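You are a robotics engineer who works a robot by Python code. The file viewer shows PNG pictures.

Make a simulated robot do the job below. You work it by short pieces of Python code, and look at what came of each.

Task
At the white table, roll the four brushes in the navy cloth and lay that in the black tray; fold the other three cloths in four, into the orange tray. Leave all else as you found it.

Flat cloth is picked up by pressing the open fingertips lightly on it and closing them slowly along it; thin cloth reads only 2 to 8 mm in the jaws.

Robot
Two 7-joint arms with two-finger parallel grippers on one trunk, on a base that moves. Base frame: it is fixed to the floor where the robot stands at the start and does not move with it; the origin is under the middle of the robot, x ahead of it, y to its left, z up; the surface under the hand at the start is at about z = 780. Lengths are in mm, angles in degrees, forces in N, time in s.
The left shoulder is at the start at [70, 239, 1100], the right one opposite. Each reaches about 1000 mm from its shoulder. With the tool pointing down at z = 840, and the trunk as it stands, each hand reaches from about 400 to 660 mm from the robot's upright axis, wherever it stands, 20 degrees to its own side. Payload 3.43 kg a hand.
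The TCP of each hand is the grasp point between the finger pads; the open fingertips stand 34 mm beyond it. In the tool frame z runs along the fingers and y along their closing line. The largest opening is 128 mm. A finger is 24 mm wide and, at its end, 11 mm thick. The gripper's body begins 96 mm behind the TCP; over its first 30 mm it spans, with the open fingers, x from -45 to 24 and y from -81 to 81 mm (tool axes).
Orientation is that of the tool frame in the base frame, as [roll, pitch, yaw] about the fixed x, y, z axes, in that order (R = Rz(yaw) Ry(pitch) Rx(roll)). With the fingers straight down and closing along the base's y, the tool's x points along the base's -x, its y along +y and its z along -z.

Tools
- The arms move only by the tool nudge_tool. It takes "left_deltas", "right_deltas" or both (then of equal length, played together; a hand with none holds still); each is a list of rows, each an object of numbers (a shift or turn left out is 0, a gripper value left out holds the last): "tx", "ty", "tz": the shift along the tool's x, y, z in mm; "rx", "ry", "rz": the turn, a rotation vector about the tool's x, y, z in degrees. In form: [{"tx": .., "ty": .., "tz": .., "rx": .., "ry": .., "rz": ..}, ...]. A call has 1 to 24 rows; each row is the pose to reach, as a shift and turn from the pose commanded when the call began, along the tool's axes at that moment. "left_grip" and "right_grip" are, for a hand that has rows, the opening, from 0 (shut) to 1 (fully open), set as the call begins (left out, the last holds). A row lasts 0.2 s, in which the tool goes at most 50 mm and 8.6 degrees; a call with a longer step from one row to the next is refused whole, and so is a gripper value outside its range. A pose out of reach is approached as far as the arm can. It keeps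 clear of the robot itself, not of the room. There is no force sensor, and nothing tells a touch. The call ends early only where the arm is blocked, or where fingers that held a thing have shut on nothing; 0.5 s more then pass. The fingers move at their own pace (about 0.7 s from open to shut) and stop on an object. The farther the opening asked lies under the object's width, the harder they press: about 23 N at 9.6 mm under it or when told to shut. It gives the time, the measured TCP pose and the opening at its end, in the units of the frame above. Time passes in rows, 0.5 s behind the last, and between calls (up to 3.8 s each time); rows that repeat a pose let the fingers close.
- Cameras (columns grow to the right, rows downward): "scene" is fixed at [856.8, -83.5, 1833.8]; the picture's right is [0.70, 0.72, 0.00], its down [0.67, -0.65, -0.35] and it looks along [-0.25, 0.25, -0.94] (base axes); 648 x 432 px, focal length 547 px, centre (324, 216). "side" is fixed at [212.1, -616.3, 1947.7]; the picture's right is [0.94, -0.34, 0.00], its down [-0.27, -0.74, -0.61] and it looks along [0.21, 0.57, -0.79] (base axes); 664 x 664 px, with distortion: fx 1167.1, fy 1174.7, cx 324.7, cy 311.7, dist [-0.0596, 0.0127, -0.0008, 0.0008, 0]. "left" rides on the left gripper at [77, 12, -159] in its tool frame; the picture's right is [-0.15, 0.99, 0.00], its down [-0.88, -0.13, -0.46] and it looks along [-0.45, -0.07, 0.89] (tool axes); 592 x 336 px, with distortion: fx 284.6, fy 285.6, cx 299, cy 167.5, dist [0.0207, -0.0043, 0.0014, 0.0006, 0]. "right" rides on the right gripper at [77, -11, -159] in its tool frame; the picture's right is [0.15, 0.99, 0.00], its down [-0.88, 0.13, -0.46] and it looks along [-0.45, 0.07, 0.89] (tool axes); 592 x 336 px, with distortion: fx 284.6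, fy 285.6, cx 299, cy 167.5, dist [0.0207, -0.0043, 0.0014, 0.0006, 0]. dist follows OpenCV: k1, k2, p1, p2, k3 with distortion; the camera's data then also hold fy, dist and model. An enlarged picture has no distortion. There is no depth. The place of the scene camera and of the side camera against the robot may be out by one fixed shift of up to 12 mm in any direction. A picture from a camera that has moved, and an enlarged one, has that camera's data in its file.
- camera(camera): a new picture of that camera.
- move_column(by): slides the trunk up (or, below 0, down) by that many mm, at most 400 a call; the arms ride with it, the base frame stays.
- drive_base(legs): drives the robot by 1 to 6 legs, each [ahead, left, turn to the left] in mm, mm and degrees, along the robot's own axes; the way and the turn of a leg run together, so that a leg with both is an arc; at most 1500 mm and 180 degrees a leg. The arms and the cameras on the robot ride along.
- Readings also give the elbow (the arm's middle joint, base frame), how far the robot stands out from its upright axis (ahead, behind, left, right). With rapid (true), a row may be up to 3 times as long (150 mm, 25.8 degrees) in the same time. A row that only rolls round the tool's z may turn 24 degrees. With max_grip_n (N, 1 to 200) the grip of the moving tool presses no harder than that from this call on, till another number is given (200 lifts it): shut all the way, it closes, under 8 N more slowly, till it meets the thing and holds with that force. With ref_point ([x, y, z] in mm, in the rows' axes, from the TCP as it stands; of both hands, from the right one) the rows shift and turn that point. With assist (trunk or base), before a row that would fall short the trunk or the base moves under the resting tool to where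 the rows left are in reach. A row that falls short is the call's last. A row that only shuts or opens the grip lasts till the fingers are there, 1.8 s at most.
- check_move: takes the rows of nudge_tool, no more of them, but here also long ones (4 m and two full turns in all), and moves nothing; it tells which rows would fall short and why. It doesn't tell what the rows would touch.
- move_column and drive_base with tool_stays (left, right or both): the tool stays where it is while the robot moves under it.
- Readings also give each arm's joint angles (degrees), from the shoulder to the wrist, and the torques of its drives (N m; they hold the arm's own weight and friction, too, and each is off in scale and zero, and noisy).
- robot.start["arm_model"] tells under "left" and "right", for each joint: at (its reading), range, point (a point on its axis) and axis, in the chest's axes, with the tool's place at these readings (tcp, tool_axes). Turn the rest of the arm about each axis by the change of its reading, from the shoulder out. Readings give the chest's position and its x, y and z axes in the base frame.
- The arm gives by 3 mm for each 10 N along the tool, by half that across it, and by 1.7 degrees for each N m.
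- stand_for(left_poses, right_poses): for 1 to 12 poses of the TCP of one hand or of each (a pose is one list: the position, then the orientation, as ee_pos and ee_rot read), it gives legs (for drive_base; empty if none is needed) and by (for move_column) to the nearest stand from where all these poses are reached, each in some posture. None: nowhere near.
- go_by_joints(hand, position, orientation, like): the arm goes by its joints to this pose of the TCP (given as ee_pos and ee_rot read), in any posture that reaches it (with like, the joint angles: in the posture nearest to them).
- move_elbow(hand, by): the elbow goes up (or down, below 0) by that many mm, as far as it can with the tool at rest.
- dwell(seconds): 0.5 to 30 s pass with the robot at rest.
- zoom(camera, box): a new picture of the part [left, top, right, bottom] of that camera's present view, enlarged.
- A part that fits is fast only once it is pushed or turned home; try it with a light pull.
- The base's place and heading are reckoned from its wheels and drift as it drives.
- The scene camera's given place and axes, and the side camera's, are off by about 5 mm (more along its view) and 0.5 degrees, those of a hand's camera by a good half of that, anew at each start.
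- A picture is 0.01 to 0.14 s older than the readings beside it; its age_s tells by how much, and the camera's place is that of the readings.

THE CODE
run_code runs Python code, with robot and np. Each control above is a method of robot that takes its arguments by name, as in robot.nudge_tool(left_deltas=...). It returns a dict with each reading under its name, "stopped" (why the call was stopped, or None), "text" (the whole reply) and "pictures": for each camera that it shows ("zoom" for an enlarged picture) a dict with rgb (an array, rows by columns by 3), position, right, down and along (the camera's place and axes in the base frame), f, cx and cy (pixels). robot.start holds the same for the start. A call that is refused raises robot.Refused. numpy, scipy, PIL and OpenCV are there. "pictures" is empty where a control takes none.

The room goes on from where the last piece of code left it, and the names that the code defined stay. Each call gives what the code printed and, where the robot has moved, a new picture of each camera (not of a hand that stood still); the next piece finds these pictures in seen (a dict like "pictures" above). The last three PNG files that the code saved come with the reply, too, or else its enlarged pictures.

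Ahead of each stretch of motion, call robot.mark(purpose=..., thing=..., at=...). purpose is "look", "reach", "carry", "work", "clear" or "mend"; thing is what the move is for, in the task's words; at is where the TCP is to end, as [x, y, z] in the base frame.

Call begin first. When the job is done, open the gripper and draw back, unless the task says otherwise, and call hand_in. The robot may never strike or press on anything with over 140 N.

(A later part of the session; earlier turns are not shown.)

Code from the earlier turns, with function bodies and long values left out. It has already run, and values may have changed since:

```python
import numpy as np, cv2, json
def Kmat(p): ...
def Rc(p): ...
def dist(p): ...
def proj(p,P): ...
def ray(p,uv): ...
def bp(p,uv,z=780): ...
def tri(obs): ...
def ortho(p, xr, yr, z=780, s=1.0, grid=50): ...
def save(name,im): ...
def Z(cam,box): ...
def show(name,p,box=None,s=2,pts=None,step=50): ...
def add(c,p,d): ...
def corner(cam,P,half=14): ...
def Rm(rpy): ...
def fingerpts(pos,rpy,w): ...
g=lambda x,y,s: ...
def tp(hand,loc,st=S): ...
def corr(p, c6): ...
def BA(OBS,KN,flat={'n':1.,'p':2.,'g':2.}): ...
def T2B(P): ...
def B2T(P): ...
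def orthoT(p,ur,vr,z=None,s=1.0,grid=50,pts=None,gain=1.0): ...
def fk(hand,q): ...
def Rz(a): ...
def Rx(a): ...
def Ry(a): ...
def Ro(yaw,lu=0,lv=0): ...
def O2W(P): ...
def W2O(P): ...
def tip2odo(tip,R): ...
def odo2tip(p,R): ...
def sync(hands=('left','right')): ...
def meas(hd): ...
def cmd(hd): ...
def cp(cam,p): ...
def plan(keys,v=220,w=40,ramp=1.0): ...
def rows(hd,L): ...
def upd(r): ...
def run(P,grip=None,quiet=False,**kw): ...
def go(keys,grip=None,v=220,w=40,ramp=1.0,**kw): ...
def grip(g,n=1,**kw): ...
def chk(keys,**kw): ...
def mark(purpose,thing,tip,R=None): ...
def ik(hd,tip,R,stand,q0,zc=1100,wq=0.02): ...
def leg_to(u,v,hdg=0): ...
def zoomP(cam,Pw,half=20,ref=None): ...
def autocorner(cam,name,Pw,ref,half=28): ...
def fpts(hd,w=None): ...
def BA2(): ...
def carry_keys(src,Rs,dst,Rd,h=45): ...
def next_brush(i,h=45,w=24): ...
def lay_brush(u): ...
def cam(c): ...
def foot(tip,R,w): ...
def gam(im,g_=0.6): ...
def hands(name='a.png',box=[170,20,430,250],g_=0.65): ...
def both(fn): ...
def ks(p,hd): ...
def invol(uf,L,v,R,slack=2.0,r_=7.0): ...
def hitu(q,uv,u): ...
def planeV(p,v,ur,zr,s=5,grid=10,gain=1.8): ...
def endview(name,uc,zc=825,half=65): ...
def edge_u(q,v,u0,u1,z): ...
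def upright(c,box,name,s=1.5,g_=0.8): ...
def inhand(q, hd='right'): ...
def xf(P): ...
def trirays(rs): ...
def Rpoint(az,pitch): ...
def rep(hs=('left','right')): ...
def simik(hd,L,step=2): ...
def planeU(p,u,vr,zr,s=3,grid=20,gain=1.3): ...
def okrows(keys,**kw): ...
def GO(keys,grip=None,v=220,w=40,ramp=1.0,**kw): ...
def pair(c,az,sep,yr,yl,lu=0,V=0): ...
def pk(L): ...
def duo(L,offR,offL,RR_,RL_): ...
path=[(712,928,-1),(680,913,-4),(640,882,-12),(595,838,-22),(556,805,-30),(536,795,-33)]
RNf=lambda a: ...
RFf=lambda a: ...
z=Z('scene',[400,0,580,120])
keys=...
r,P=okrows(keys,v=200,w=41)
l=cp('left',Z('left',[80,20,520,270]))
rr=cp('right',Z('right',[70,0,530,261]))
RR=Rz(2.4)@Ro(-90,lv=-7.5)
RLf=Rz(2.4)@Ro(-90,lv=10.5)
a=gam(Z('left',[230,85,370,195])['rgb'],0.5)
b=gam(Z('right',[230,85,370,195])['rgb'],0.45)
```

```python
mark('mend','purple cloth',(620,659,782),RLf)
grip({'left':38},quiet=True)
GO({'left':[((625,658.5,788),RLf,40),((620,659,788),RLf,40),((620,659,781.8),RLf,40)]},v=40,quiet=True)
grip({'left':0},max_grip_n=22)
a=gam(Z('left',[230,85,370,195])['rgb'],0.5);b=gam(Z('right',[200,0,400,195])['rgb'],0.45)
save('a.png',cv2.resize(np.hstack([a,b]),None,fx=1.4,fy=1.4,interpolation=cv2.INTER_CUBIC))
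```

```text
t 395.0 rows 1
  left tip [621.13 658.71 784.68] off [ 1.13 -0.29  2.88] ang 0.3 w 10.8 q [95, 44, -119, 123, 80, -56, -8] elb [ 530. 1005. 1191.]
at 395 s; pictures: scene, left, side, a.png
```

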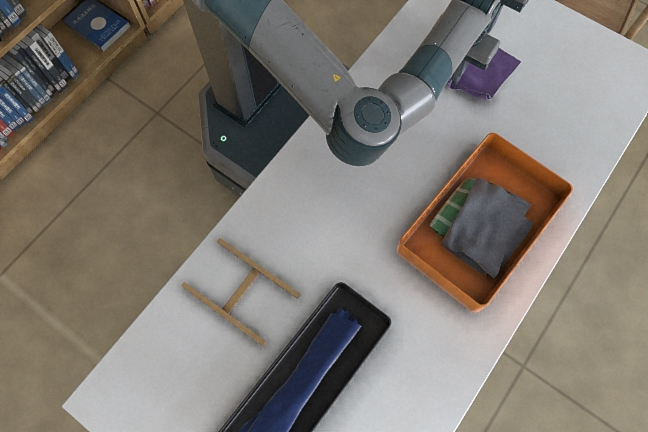

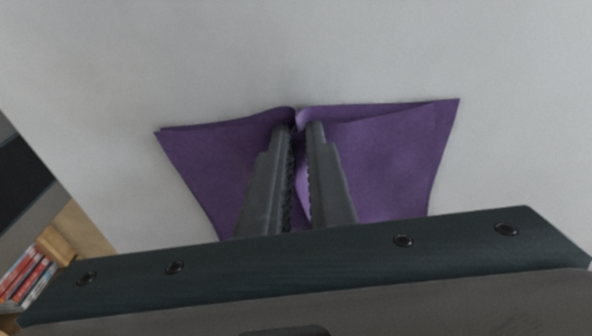

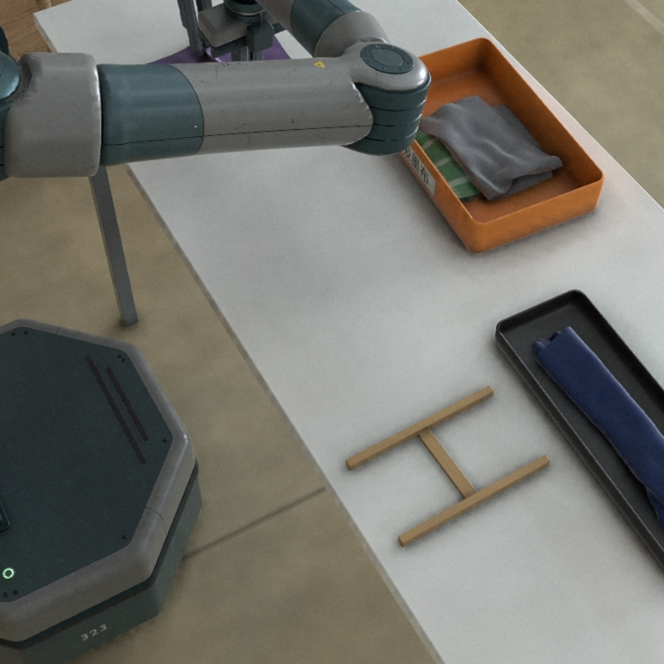

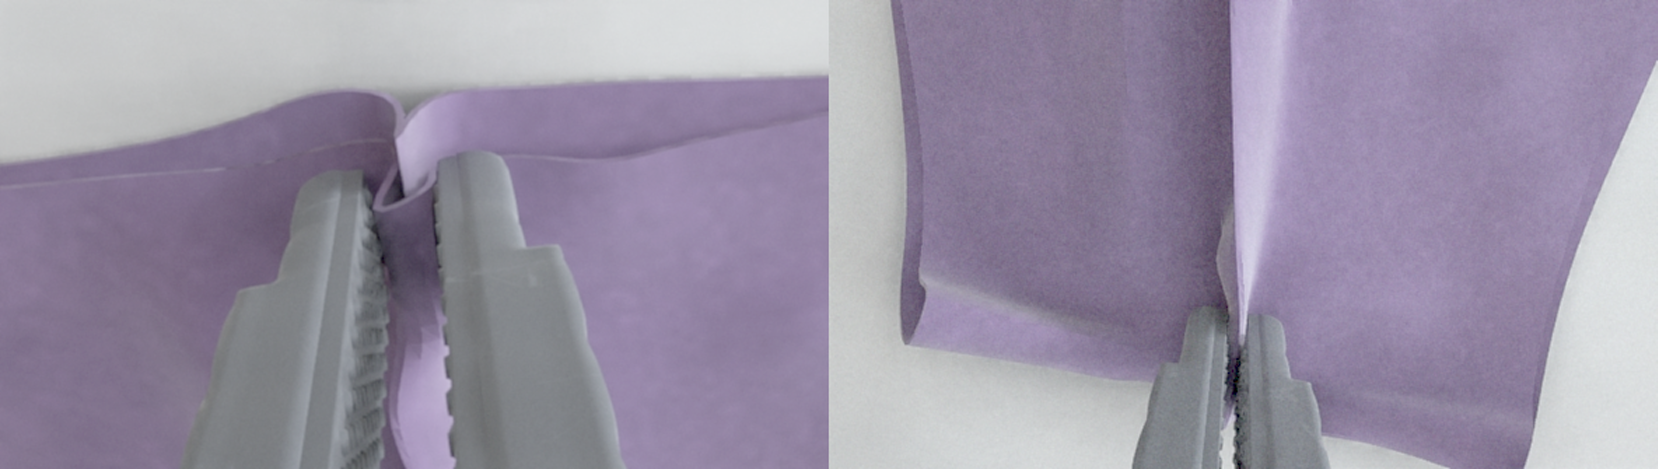

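```python
GO({'right':[((631,536.5,793),RR)],'left':[((620,660.5,793),RLf)]},v=30)
a=gam(Z('left',[230,85,370,195])['rgb'],0.5)
save('a.png',cv2.resize(a,None,fx=1.4,fy=1.4,interpolation=cv2.INTER_CUBIC))
```

```text
t 396.2 rows 3
  right tip [630.85 537.04 793.08] off [-0.15  0.54  0.08] ang 0.2 w 3.2 q [78, 15, -93, 108, -104, 80, 1] elb [ 617.  164. 1084.]
  left tip [620.46 660.33 792.86] off [ 0.46 -0.17 -0.14] ang 0.1 w 8.0 q [96, 45, -119, 124, 81, -57, -8] elb [ 528. 1006. 1196.]
at 396 s; pictures: scene, right, left, side, a.png
```

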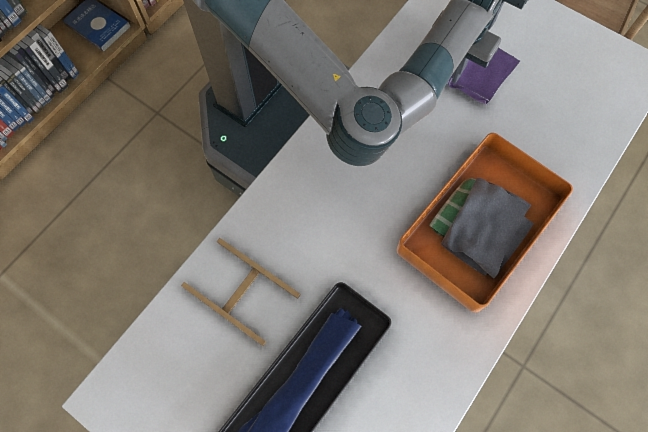

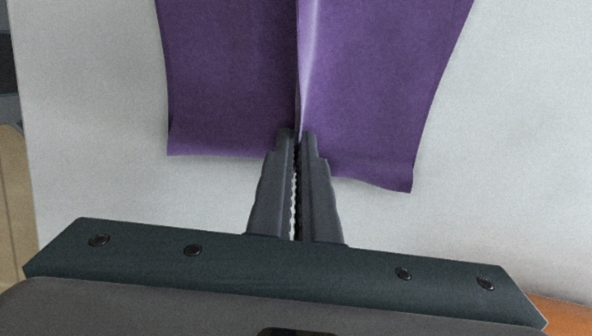

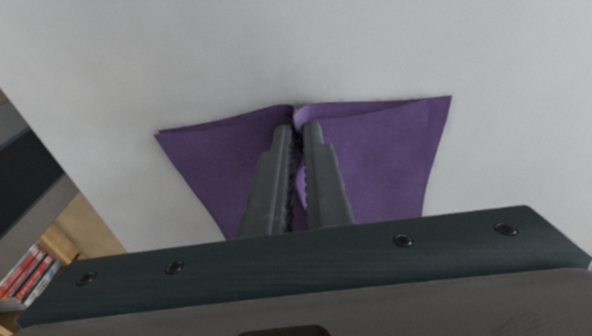

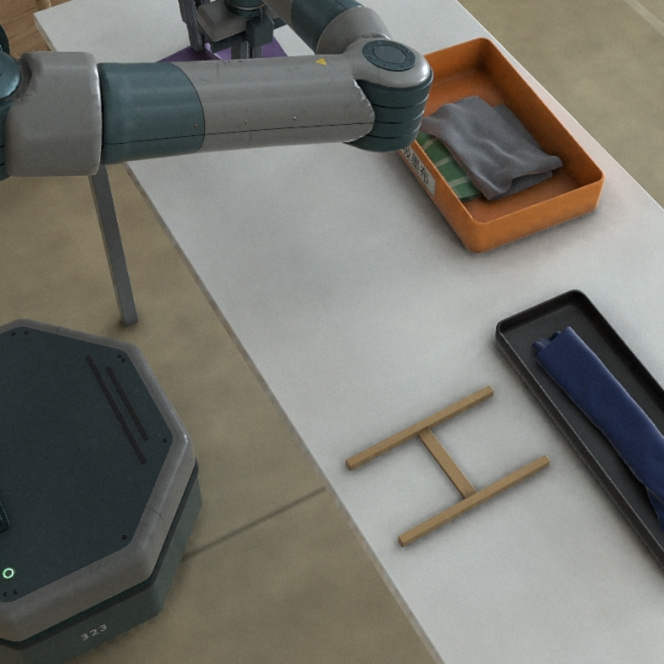

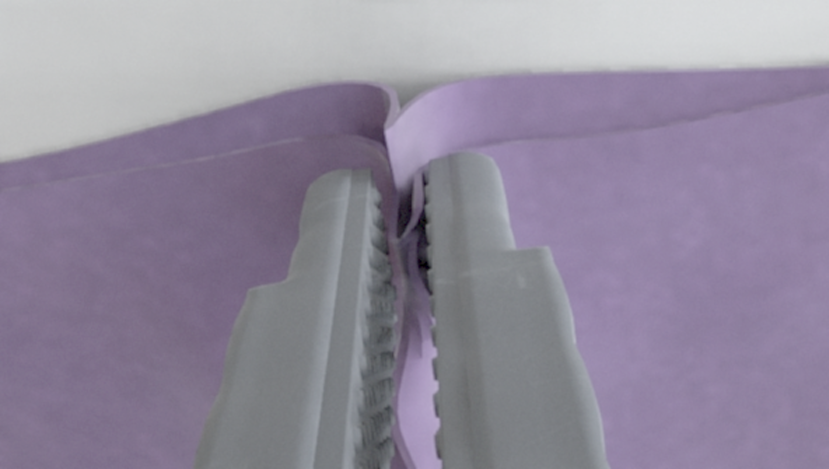

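```python
r=robot.dwell(seconds=1.0);upd(r);rep()
a=gam(Z('left',[230,85,370,195])['rgb'],0.5)
save('a.png',cv2.resize(a,None,fx=1.4,fy=1.4,interpolation=cv2.INTER_CUBIC))
```

```text
left tip [620.42 660.13 792.86] off [ 0.42 -0.37 -0.14] ang 0.1 w 8.0 q [96, 45, -119, 124, 81, -57, -8] elb [ 528. 1006. 1196.]
  right tip [631.43 536.84 793.28] off [0.43 0.34 0.28] ang 0.2 w 3.2 q [78, 15, -93, 108, -104, 80, 1] elb [ 617.  164. 1084.]
at 397 s; pictures: scene, side, a.png
```

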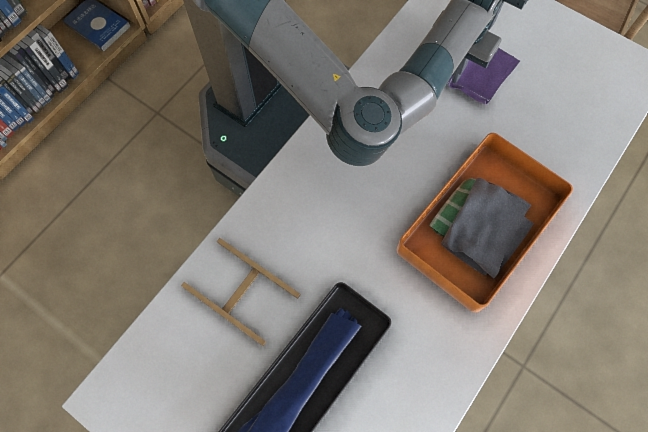

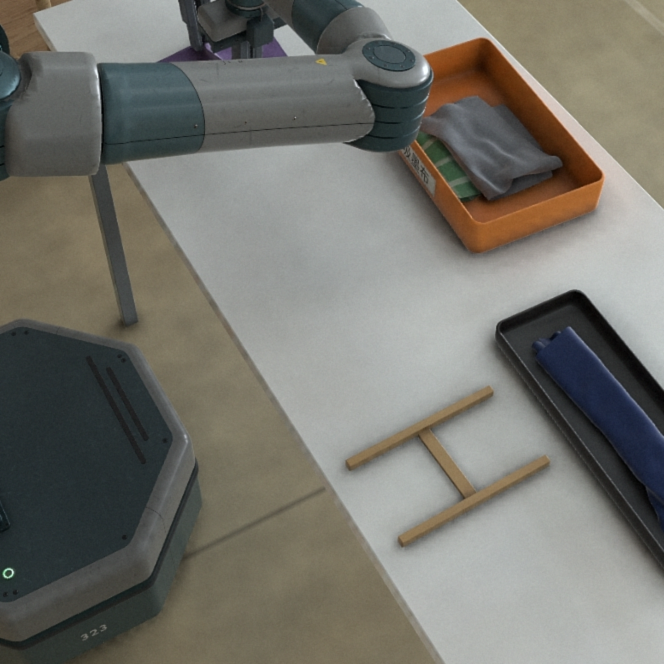

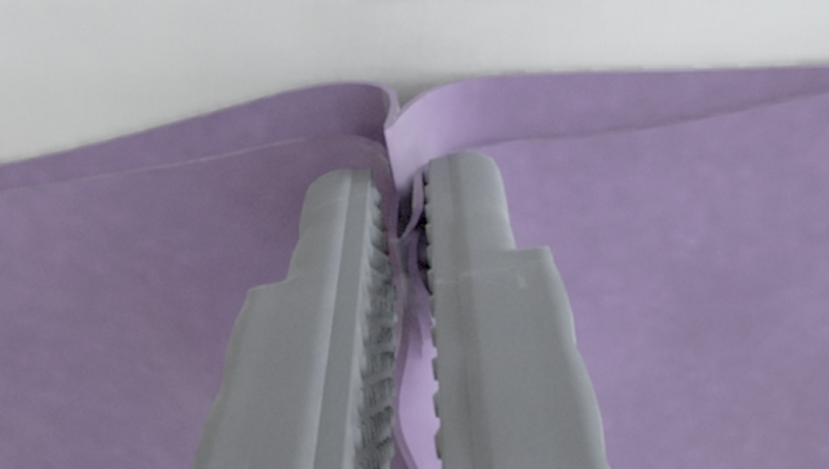

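```python
GO({'left':[((619,666,787.5),RLf)],'right':[((631,537.5,790),RR)]},v=30,grip={'left':20},quiet=True)
grip({'left':0},max_grip_n=22)
a=gam(Z('left',[230,85,370,195])['rgb'],0.5)
save('a.png',cv2.resize(a,None,fx=1.4,fy=1.4,interpolation=cv2.INTER_CUBIC))
```

```text
t 398.8 rows 1
  left tip [619.68 665.6  787.68] off [ 0.68 -0.4   0.18] ang 0.1 w 3.9 q [96, 46, -119, 124, 80, -57, -9] elb [ 525. 1011. 1192.]
at 399 s; pictures: scene, right, left, side, a.png
```

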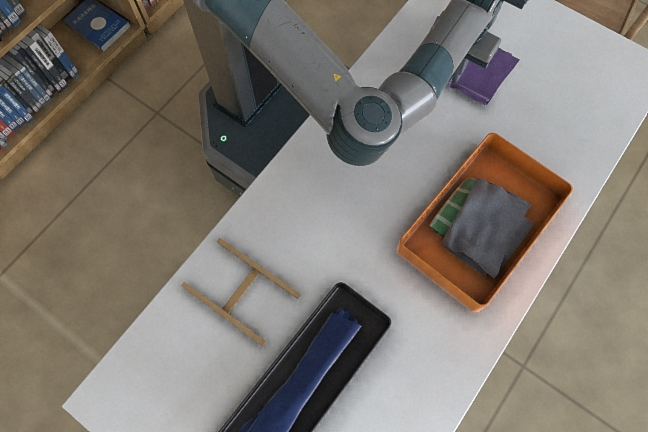

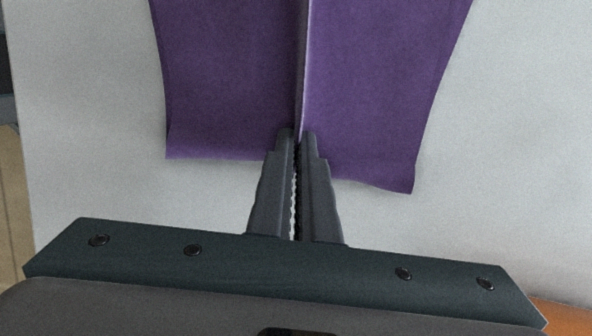

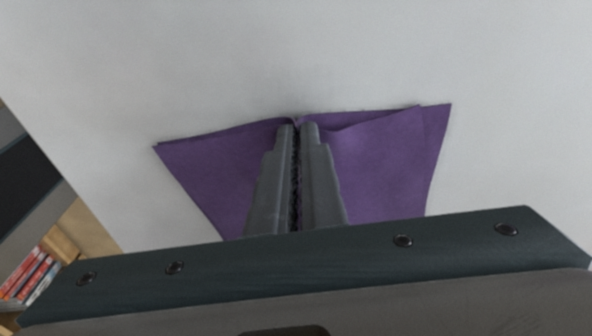

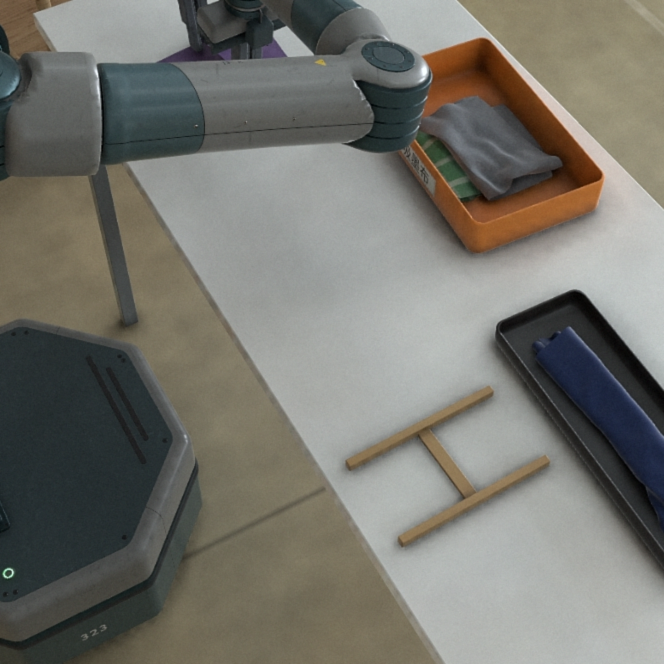

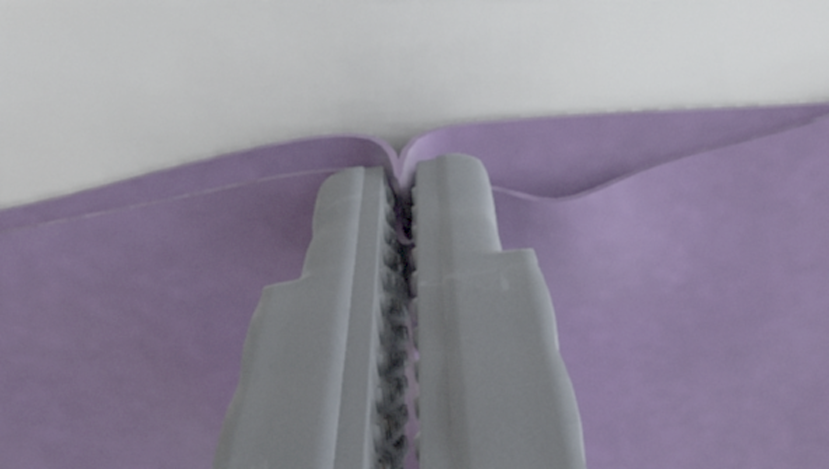

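```python
mark('carry','purple cloth',(631,537,848),RR)
GO({'right':[((631,537,848),RR)],'left':[((619,666.5,846),RLf)]},v=80)
a=gam(Z('left',[170,40,430,220])['rgb'],0.5);b=gam(Z('right',[170,0,430,200])['rgb'],0.45)
save('a.png',cv2.resize(np.hstack([a,b]),None,fx=1.4,fy=1.4,interpolation=cv2.INTER_CUBIC))
```

```text
t 400.5 rows 5
  right tip [631.92 537.58 848.08] off [0.92 0.58 0.08] ang 0.1 w 3.2 q [82, 15, -90, 110, -99, 84, 2] elb [ 623.  163. 1117.]
  left tip [619.4  665.99 846.29] off [ 0.4  -0.51  0.29] ang 0.2 w 3.9 q [102, 47, -117, 126, 88, -60, -10] elb [ 515. 1017. 1229.]
at 400 s; pictures: scene, right, left, side, a.png
```

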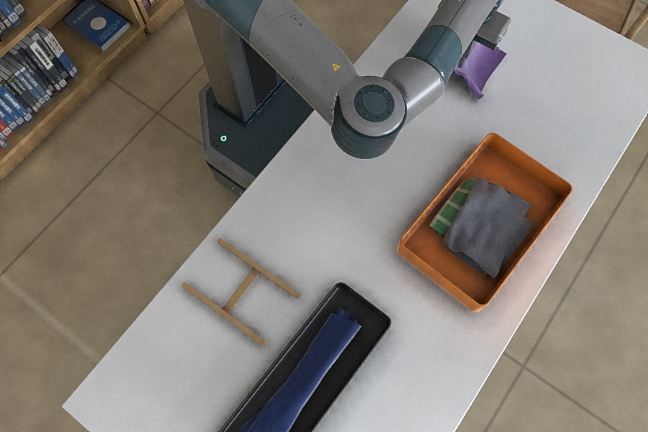

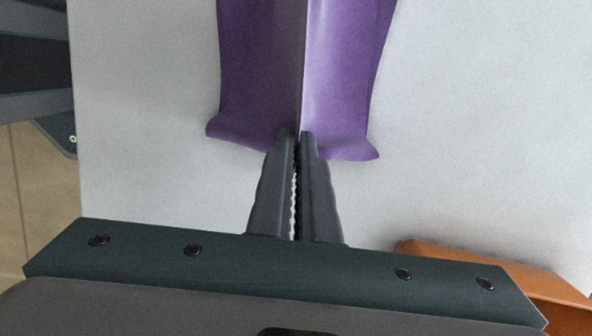

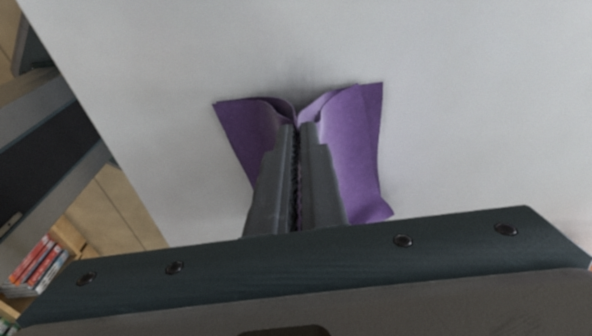

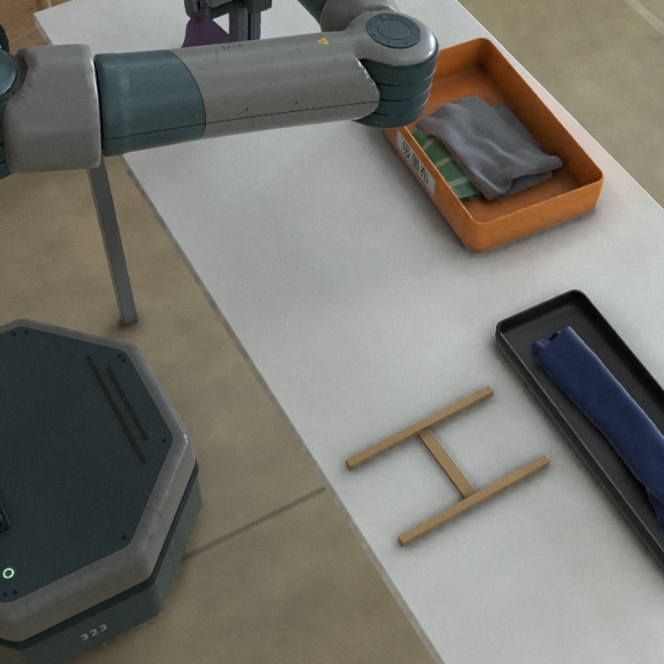

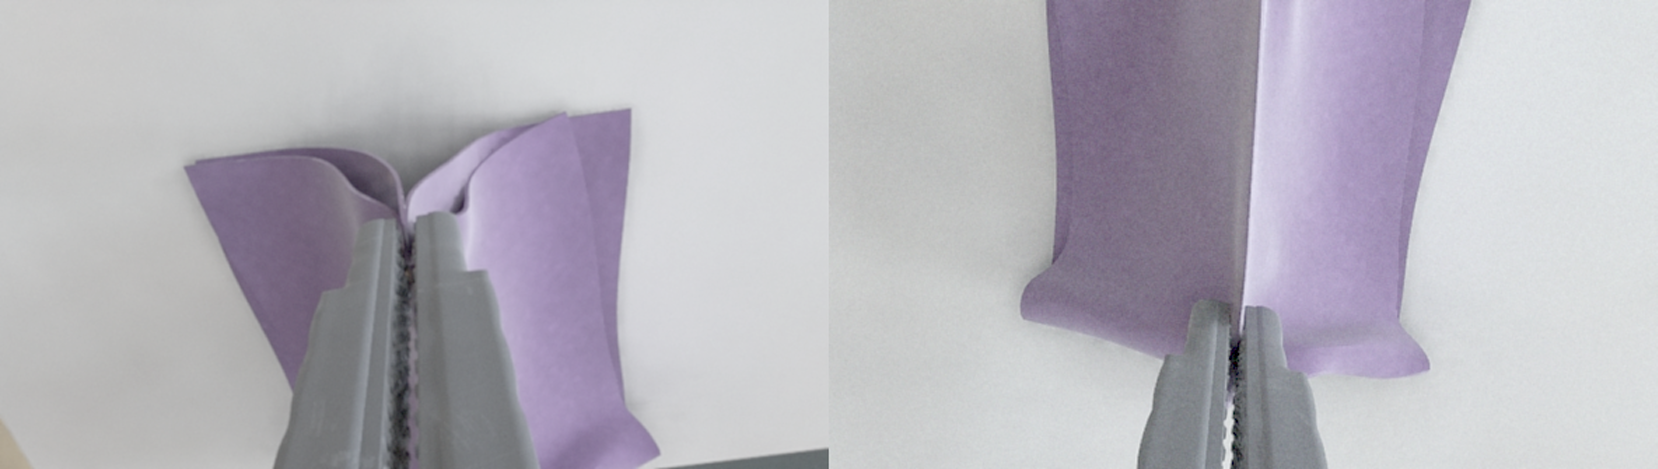

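```python
for hd in('right','left'): print(hd,cmd(hd)[0].round(1),meas(hd)[0].round(1))
s=cam('scene');d=cam('side')
save('a.png',s['rgb']);save('b.png',d['rgb'])
RR=Ro(-90,lv=-7.5);RL=Ro(-90,lv=10.5)
offR=(0,-65,1);offL=(0,65,-1)
K=duo([((640,590,930),-2,4),((730,450,972),-10,0),((880,310,972),-22,-3),((1003,266,965),-32,-4)],offR,offL,RR,RL)
r,P=okrows(K,v=190)
print(r['text'])
```

```text
right [631. 537. 848.] [631.9 537.6 848.1]
left [619.  666.5 846. ] [619.4 666.  846.3]
every row is in reach
at 400 s; pictures: scene, side, a.png, b.png
```

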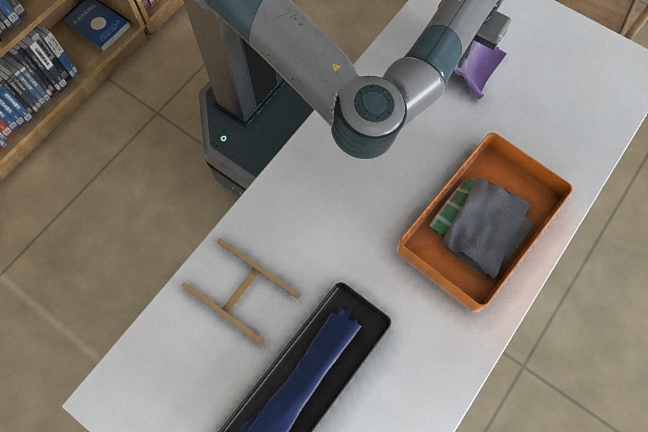

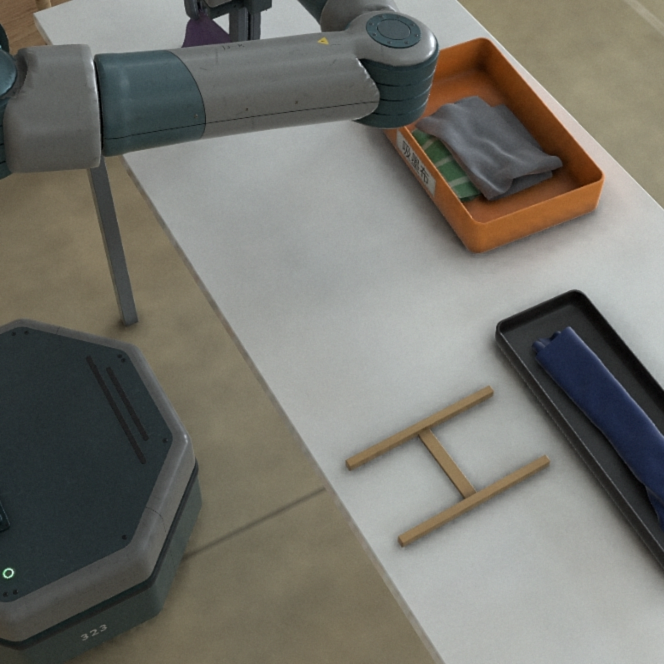

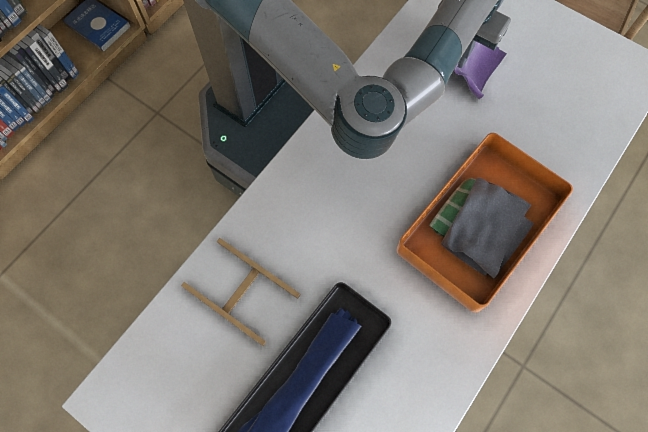

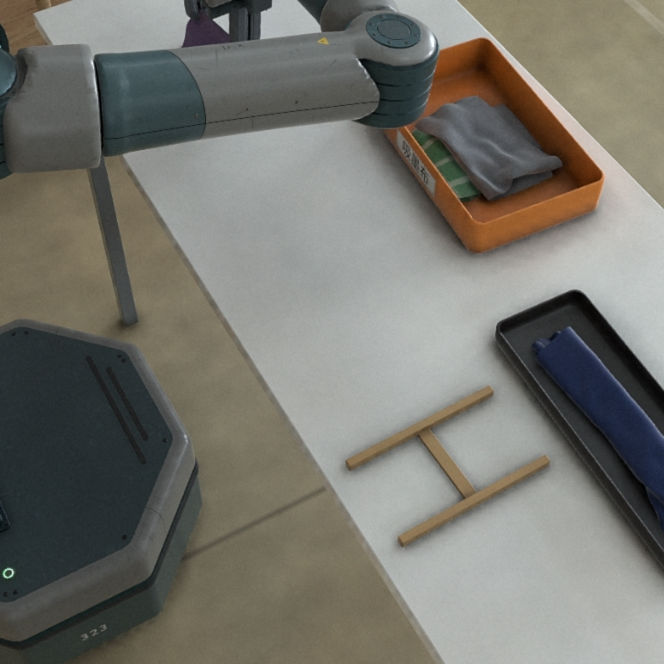

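```python
for hd in ('right','left'): simik(hd,P[hd],3)
l=cam('left');r_=cam('right')
save('a.png',np.hstack([gam(l['rgb'],0.7),gam(r_['rgb'],0.7)]))
```

```text
right 0 [ 83  16 -89 110 -97  84   1] elb [ 624.  163. 1128.] err 0.0
right 3 [ 90  21 -84 111 -91  88  -3] elb [ 617.  123. 1183.] err 0.0
right 6 [ 91  33 -82 112 -93  88 -12] elb [ 584.   43. 1192.] err 0.0
right 9 [ 91  41 -83 106 -98  85 -24] elb [ 551.   -9. 1187.] err 0.0
right 12 [  90   43  -83   95 -103   78  -36] elb [ 539.  -25. 1180.] err 0.0
right 15 [  88   39  -83   78 -108   68  -48] elb [ 557.   -1. 1169.] err 0.0
right 16 [  87   38  -83   74 -109   66  -50] elb [ 562.    7. 1166.] err 0.0
left 0 [ 104   47 -116  126   90  -61  -11] elb [ 513. 1018. 1238.] err 0.0
left 3 [ 111   41 -111  122   98  -65  -10] elb [ 529.  984. 1289.] err 0.0
left 6 [ 110   28 -108  111   97  -64   -9] elb [ 579.  896. 1304.] err 0.0
left 9 [ 107   15 -107   95   94  -63  -13] elb [ 610.  807. 1296.] err 0.0
left 12 [ 104    4 -107   74   91  -60  -23] elb [ 625.  722. 1272.] err 0.0
left 15 [  97   -8 -106   45   90  -55  -40] elb [ 623.  634. 1224.] err 0.0
left 16 [  96  -11 -106   38   91  -54  -44] elb [ 619.  614. 1212.] err 0.0
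at 400 s; pictures: a.png
```

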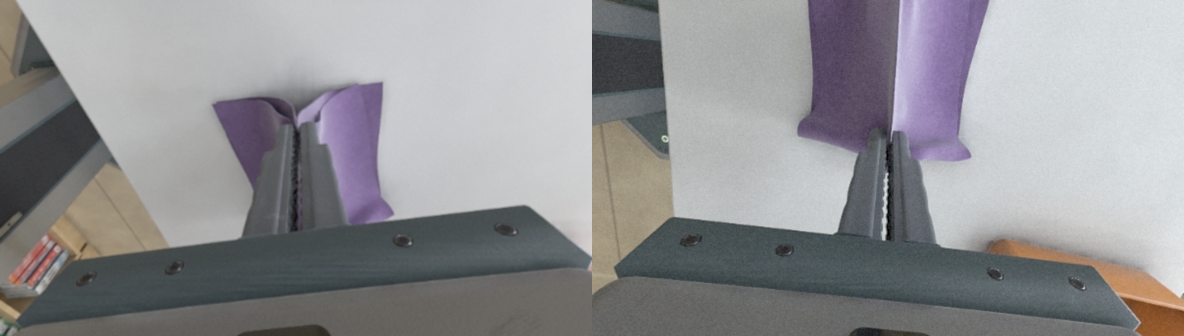

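```python
mark('carry','purple cloth',K['right'][-1][0],K['right'][-1][1])
r=GO(K,v=190)
s=cam('scene');d=cam('side')
a=Z('scene',[420,120,620,320]);b=Z('side',[420,0,660,240])
save('a.png',a['rgb']);save('b.png',b['rgb'])
```

```text
t 405.5 rows 17
  right tip [997.71 201.67 966.25] off [-0.22  0.48  0.4 ] ang 0.3 w 3.2 q [87, 39, -81, 76, -110, 67, -49] elb [ 560.    2. 1162.]
  left tip [1007.69  330.73  963.71] off [-0.37 -0.08 -0.44] ang 0.2 w 3.9 q [97, -9, -105, 42, 89, -55, -42] elb [ 621.  626. 1216.]
at 406 s; pictures: scene, right, left, side, a.png, b.png
```

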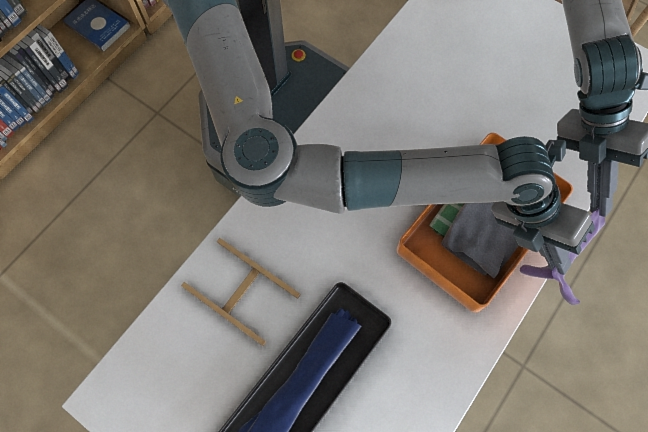

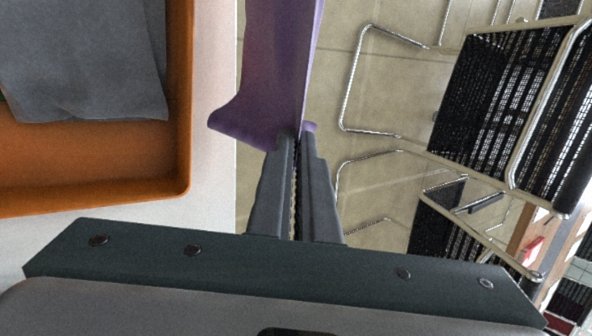

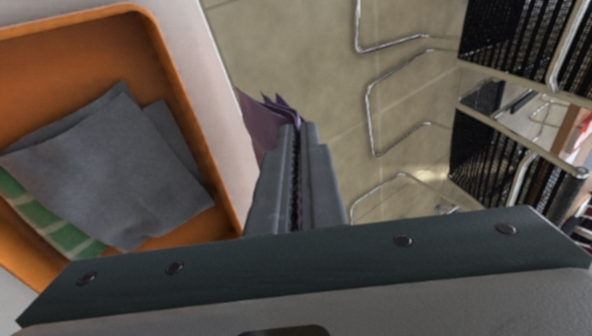

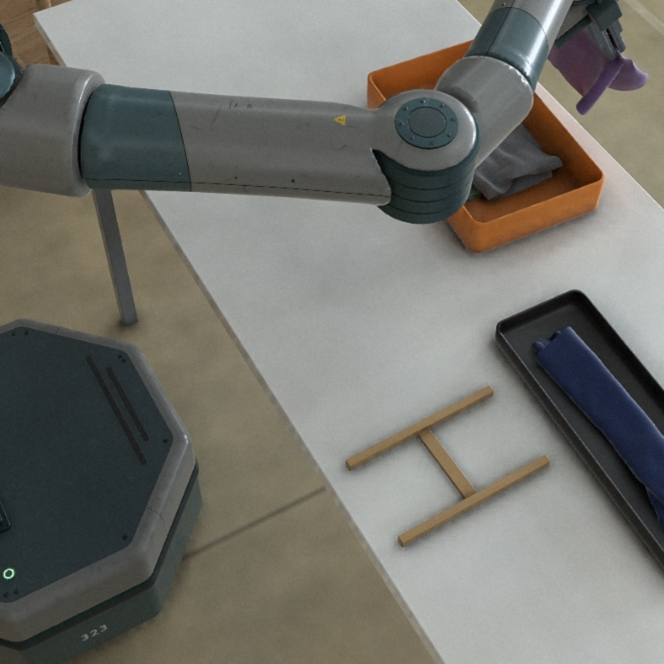

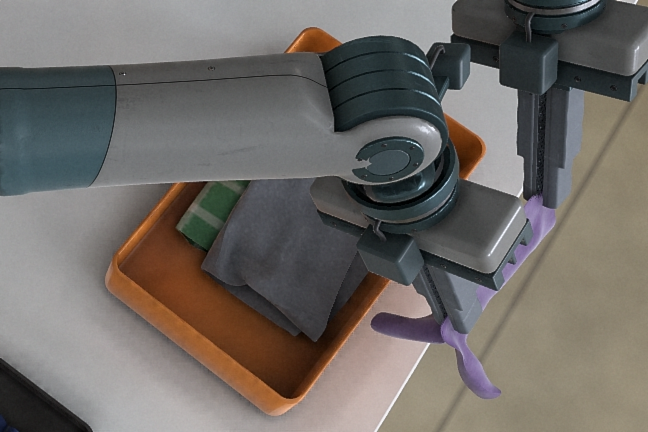

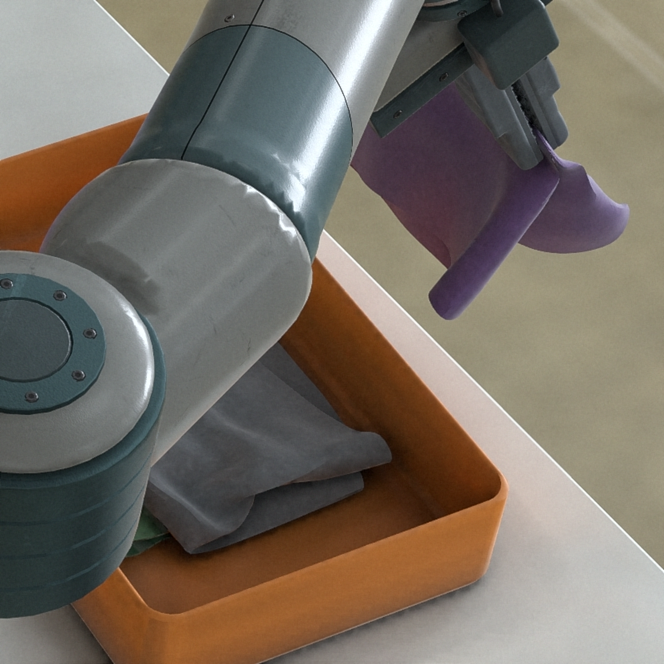

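```python
A=cp('scene',a) if False else None
rp=cam('right');lp=cam('left')
za=cp('scene',Z('scene',[420,120,620,320]));zb=cp('side',Z('side',[420,0,660,240]))
print(tri([(za,(373,322)),(zb,(447,316)),(rp,(208,124))]))
print(tri([(za,(497,395)),(zb,(627,210))]))
```

```text
(array([916.74, 349.78, 875.47]), [2.107985612863283, 3.0648500188889405, 1.5783039706290534])
(array([1021.4 ,  364.71,  897.58]), [0.29868105602264783, 0.29868105602266504])
at 406 s; pictures: 789_zoom.png, 790_zoom.png
```

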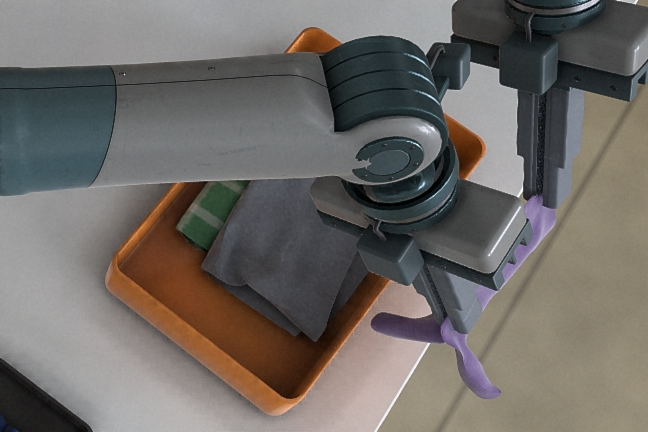

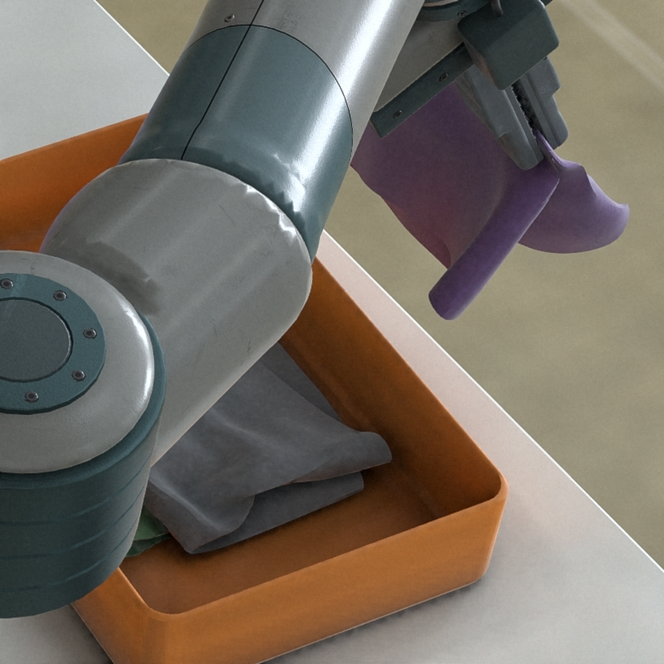

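```python
print(B2T(tri([(za,(373,322)),(zb,(447,316)),(rp,(208,124))])[0]))
print(B2T(tri([(za,(497,395)),(zb,(627,210))])[0]))
def onz(p,uv,z):
    d=ray(p,uv)[0];t=(z-p['position'][2])/d[2];return B2T(p['position']+t*d).round(0)
print('rim',onz(za,(275,415),835),onz(za,(385,283),835),onz(za,(485,150),835))
print('rim side',onz(zb,(507,485),835),onz(zb,(315,260),835))
zl=cp('left',Z('left',[200,60,360,220]));zr=cp('right',Z('right',[180,0,380,180]))
save('a.png',np.hstack([gam(zl['rgb'],0.6),gam(zr['rgb'],0.6)]))
```

```text
[961.21 197.04 875.47]
[1066.91  194.85  897.58]
rim [939.  96. 835.] [958. 254. 835.] [970. 421. 835.]
rim side [949. 118. 835.] [962. 293. 835.]
at 406 s; pictures: a.png
```

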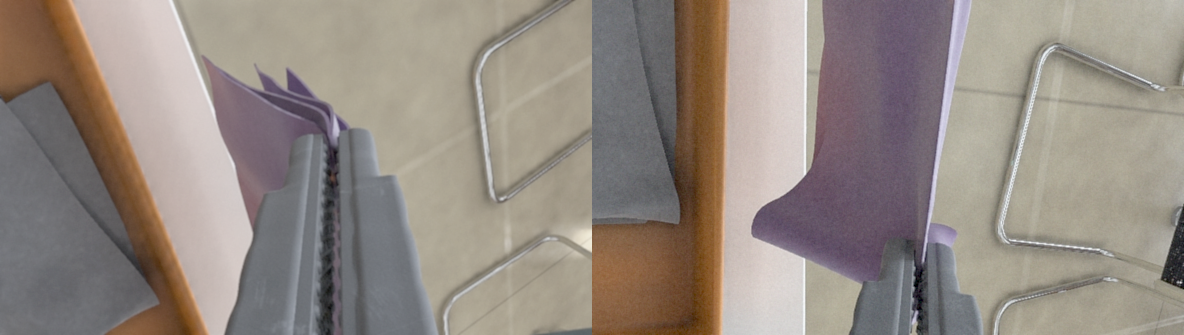

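```python
L=[((1009,266,935),-34,-3),((1005,267,906),-35,-3),((955,271,885),-36,-4),((905,274,868),-38,-4),((866,276,850),-40,-4),((846,277,829),-40,-4,70)]
K=duo(L,offR,offL,RR,RL)
r,P=okrows(K,v=110)
print(r['text'])
for hd in ('right','left'): simik(hd,P[hd],2)
```

```text
every row is in reach
right 0 [  86   38  -81   74 -110   65  -50] elb [ 564.    5. 1154.] err 0.0
right 2 [  82   39  -82   76 -114   60  -48] elb [ 558.    0. 1130.] err 0.0
right 4 [  79   43  -83   85 -120   60  -40] elb [ 540.  -22. 1117.] err 0.0
right 6 [  77   47  -83   95 -126   61  -33] elb [ 518.  -46. 1108.] err 0.0
right 8 [  74   50  -83  105 -133   61  -26] elb [ 495.  -66. 1097.] err 0.0
right 10 [  71   53  -84  111 -139   62  -20] elb [ 476.  -79. 1085.] err 0.0
right 12 [  69   54  -84  113 -142   62  -19] elb [ 469.  -82. 1077.] err 0.0
left 0 [  95  -10 -105   40   88  -53  -42] elb [ 622.  617. 1205.] err 0.0
left 2 [  93   -9 -108   43   83  -49  -36] elb [ 625.  623. 1184.] err 0.0
left 4 [  94   -5 -112   57   76  -47  -23] elb [ 631.  655. 1192.] err 0.0
left 6 [  95   -2 -114   70   67  -48   -9] elb [ 633.  679. 1201.] err 0.0
left 8 [  95    0 -115   81   56  -51    3] elb [ 635.  695. 1200.] err 0.0
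left 10 [  94    1 -116   88   48  -54   11] elb [ 635.  702. 1190.] err 0.0
left 12 [  92    1 -116   90   46  -56   14] elb [ 636.  703. 1179.] err 0.0
at 406 s; pictures: scene, side
```

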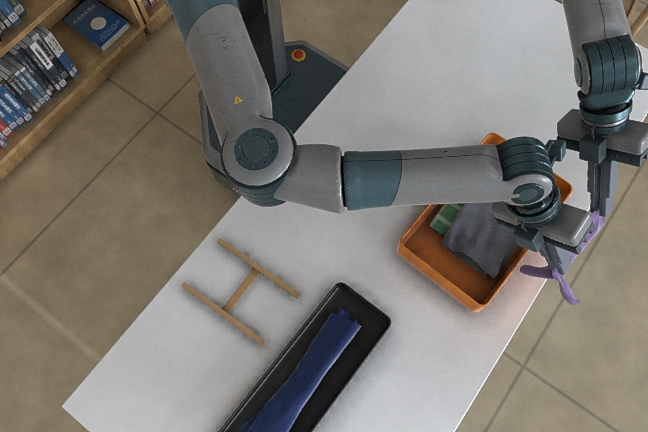

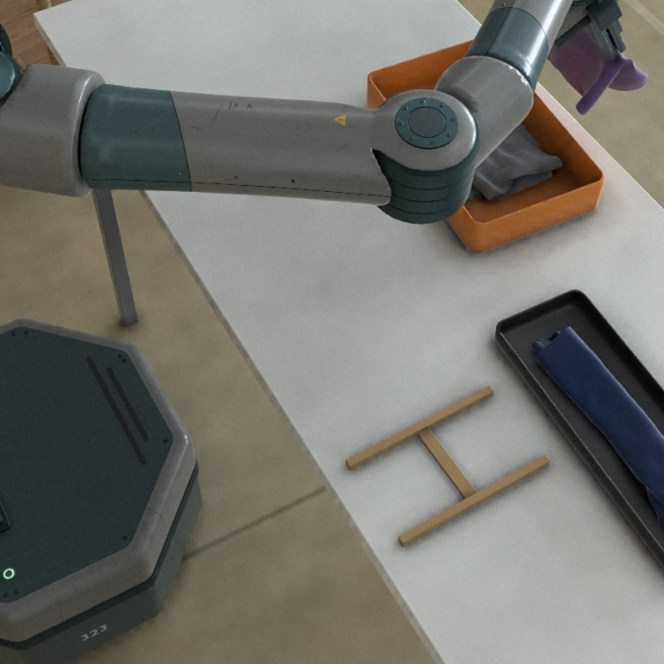

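```python
mark('carry','purple cloth',K['right'][-1][0],K['right'][-1][1])
r=GO(K,v=110)
za=cp('scene',Z('scene',[420,140,600,300]));zb=cp('side',Z('side',[400,30,630,260]))
save('a.png',za['rgb']);save('b.png',zb['rgb'])
```

```text
t 409.0 rows 13
  right tip [840.56 213.28 829.51] off [-0.27  1.07 -0.25] ang 0.3 w 3.2 q [70, 54, -85, 114, -142, 62, -18] elb [ 467.  -83. 1081.]
  left tip [849.57 342.57 827.96] off [-1.61  0.77 -0.27] ang 0.2 w 3.9 q [95, 0, -120, 91, 46, -54, 18] elb [ 633.  698. 1199.]
at 409 s; pictures: scene, right, left, side, a.png, b.png
```

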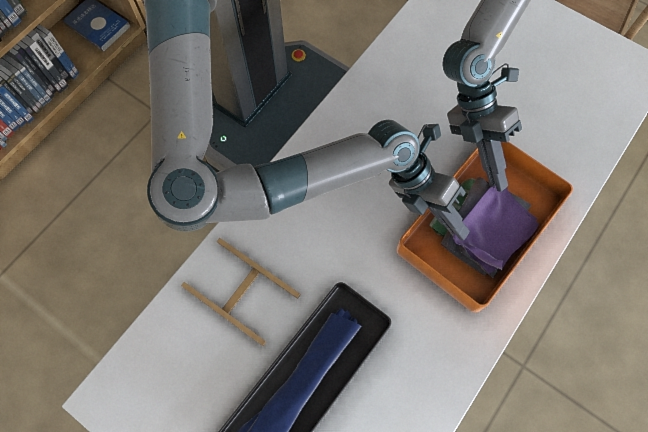

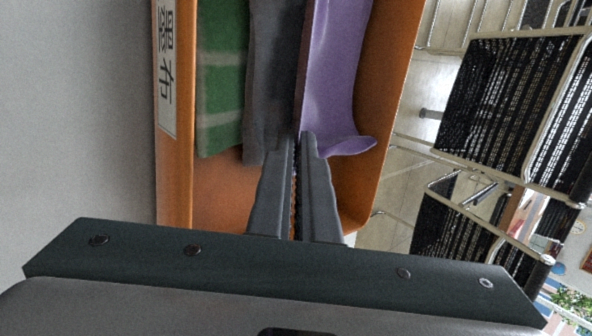

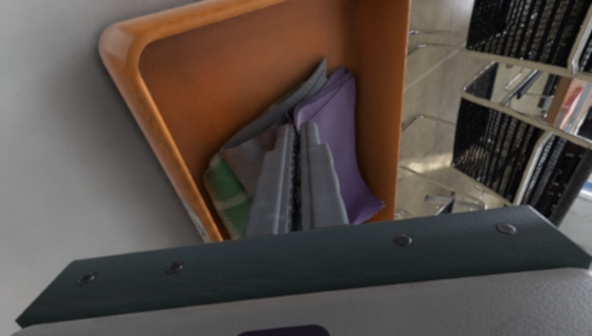

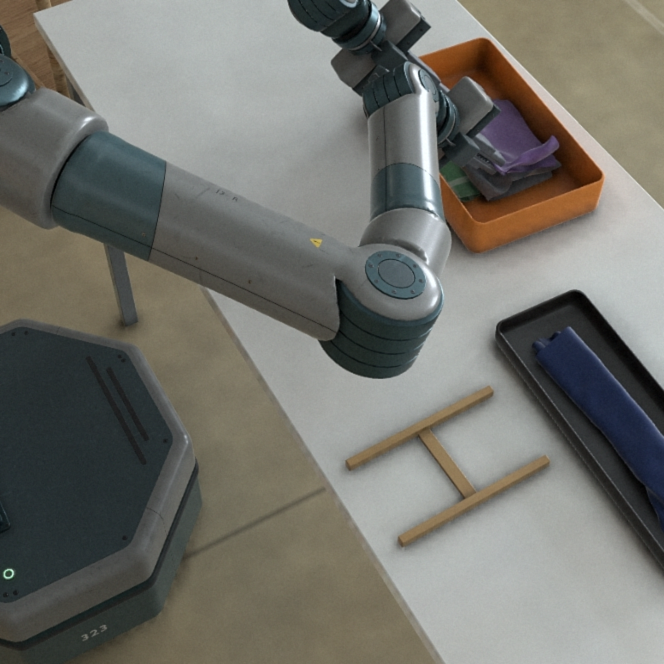

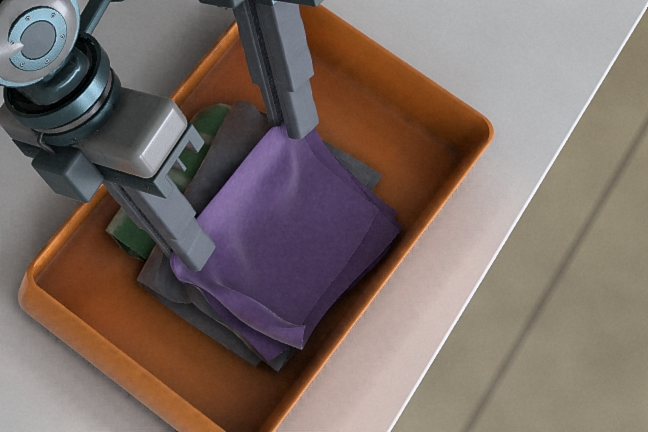

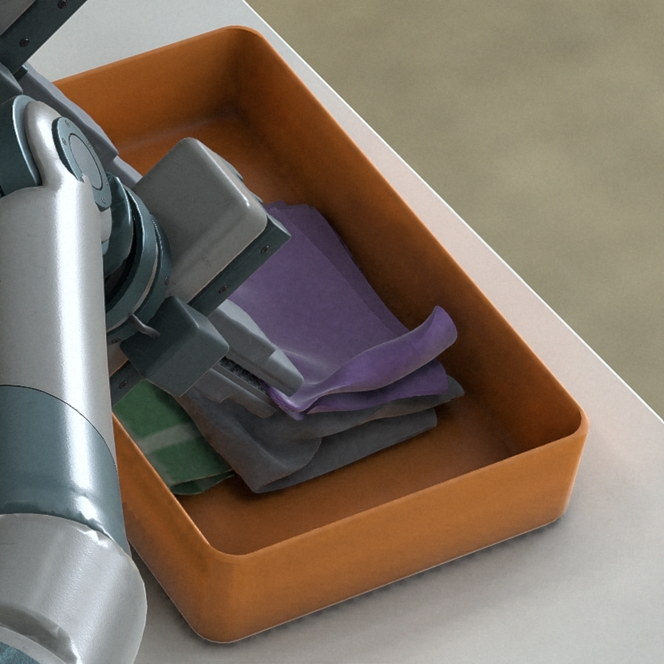

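```python
K=duo([((838,277,825),-40,-4)],offR,offL,RR,RL)
mark('carry','purple cloth',K['right'][-1][0],K['right'][-1][1])
GO(K,v=60,quiet=True)
K=duo([((828,278,836),-40,-4,50),((806,279,862),-38,-4,90),((770,280,925),-30,-4,160)],offR,offL,RR,RL)
mark('clear','purple cloth',K['right'][-1][0],K['right'][-1][1])
grip({'right':24,'left':24},quiet=True)
GO(K,v=160)
za=cp('scene',Z('scene',[420,140,600,300]));zb=cp('side',Z('side',[400,30,630,260]))
save('a.png',za['rgb']);save('b.png',zb['rgb'])
```

```text
t 413.2 rows 7
  right tip [764.73 214.83 925.75] off [-0.24 -0.36 -0.12] ang 0.3 w 24.2 q [82, 58, -82, 124, -119, 76, -20] elb [ 455. -103. 1143.]
  left tip [774.95 344.22 923.51] off [-0.09 -0.59 -0.63] ang 0.2 w 23.8 q [106, 3, -112, 101, 68, -58, 12] elb [ 621.  717. 1284.]
at 413 s; pictures: scene, right, left, side, a.png, b.png
```

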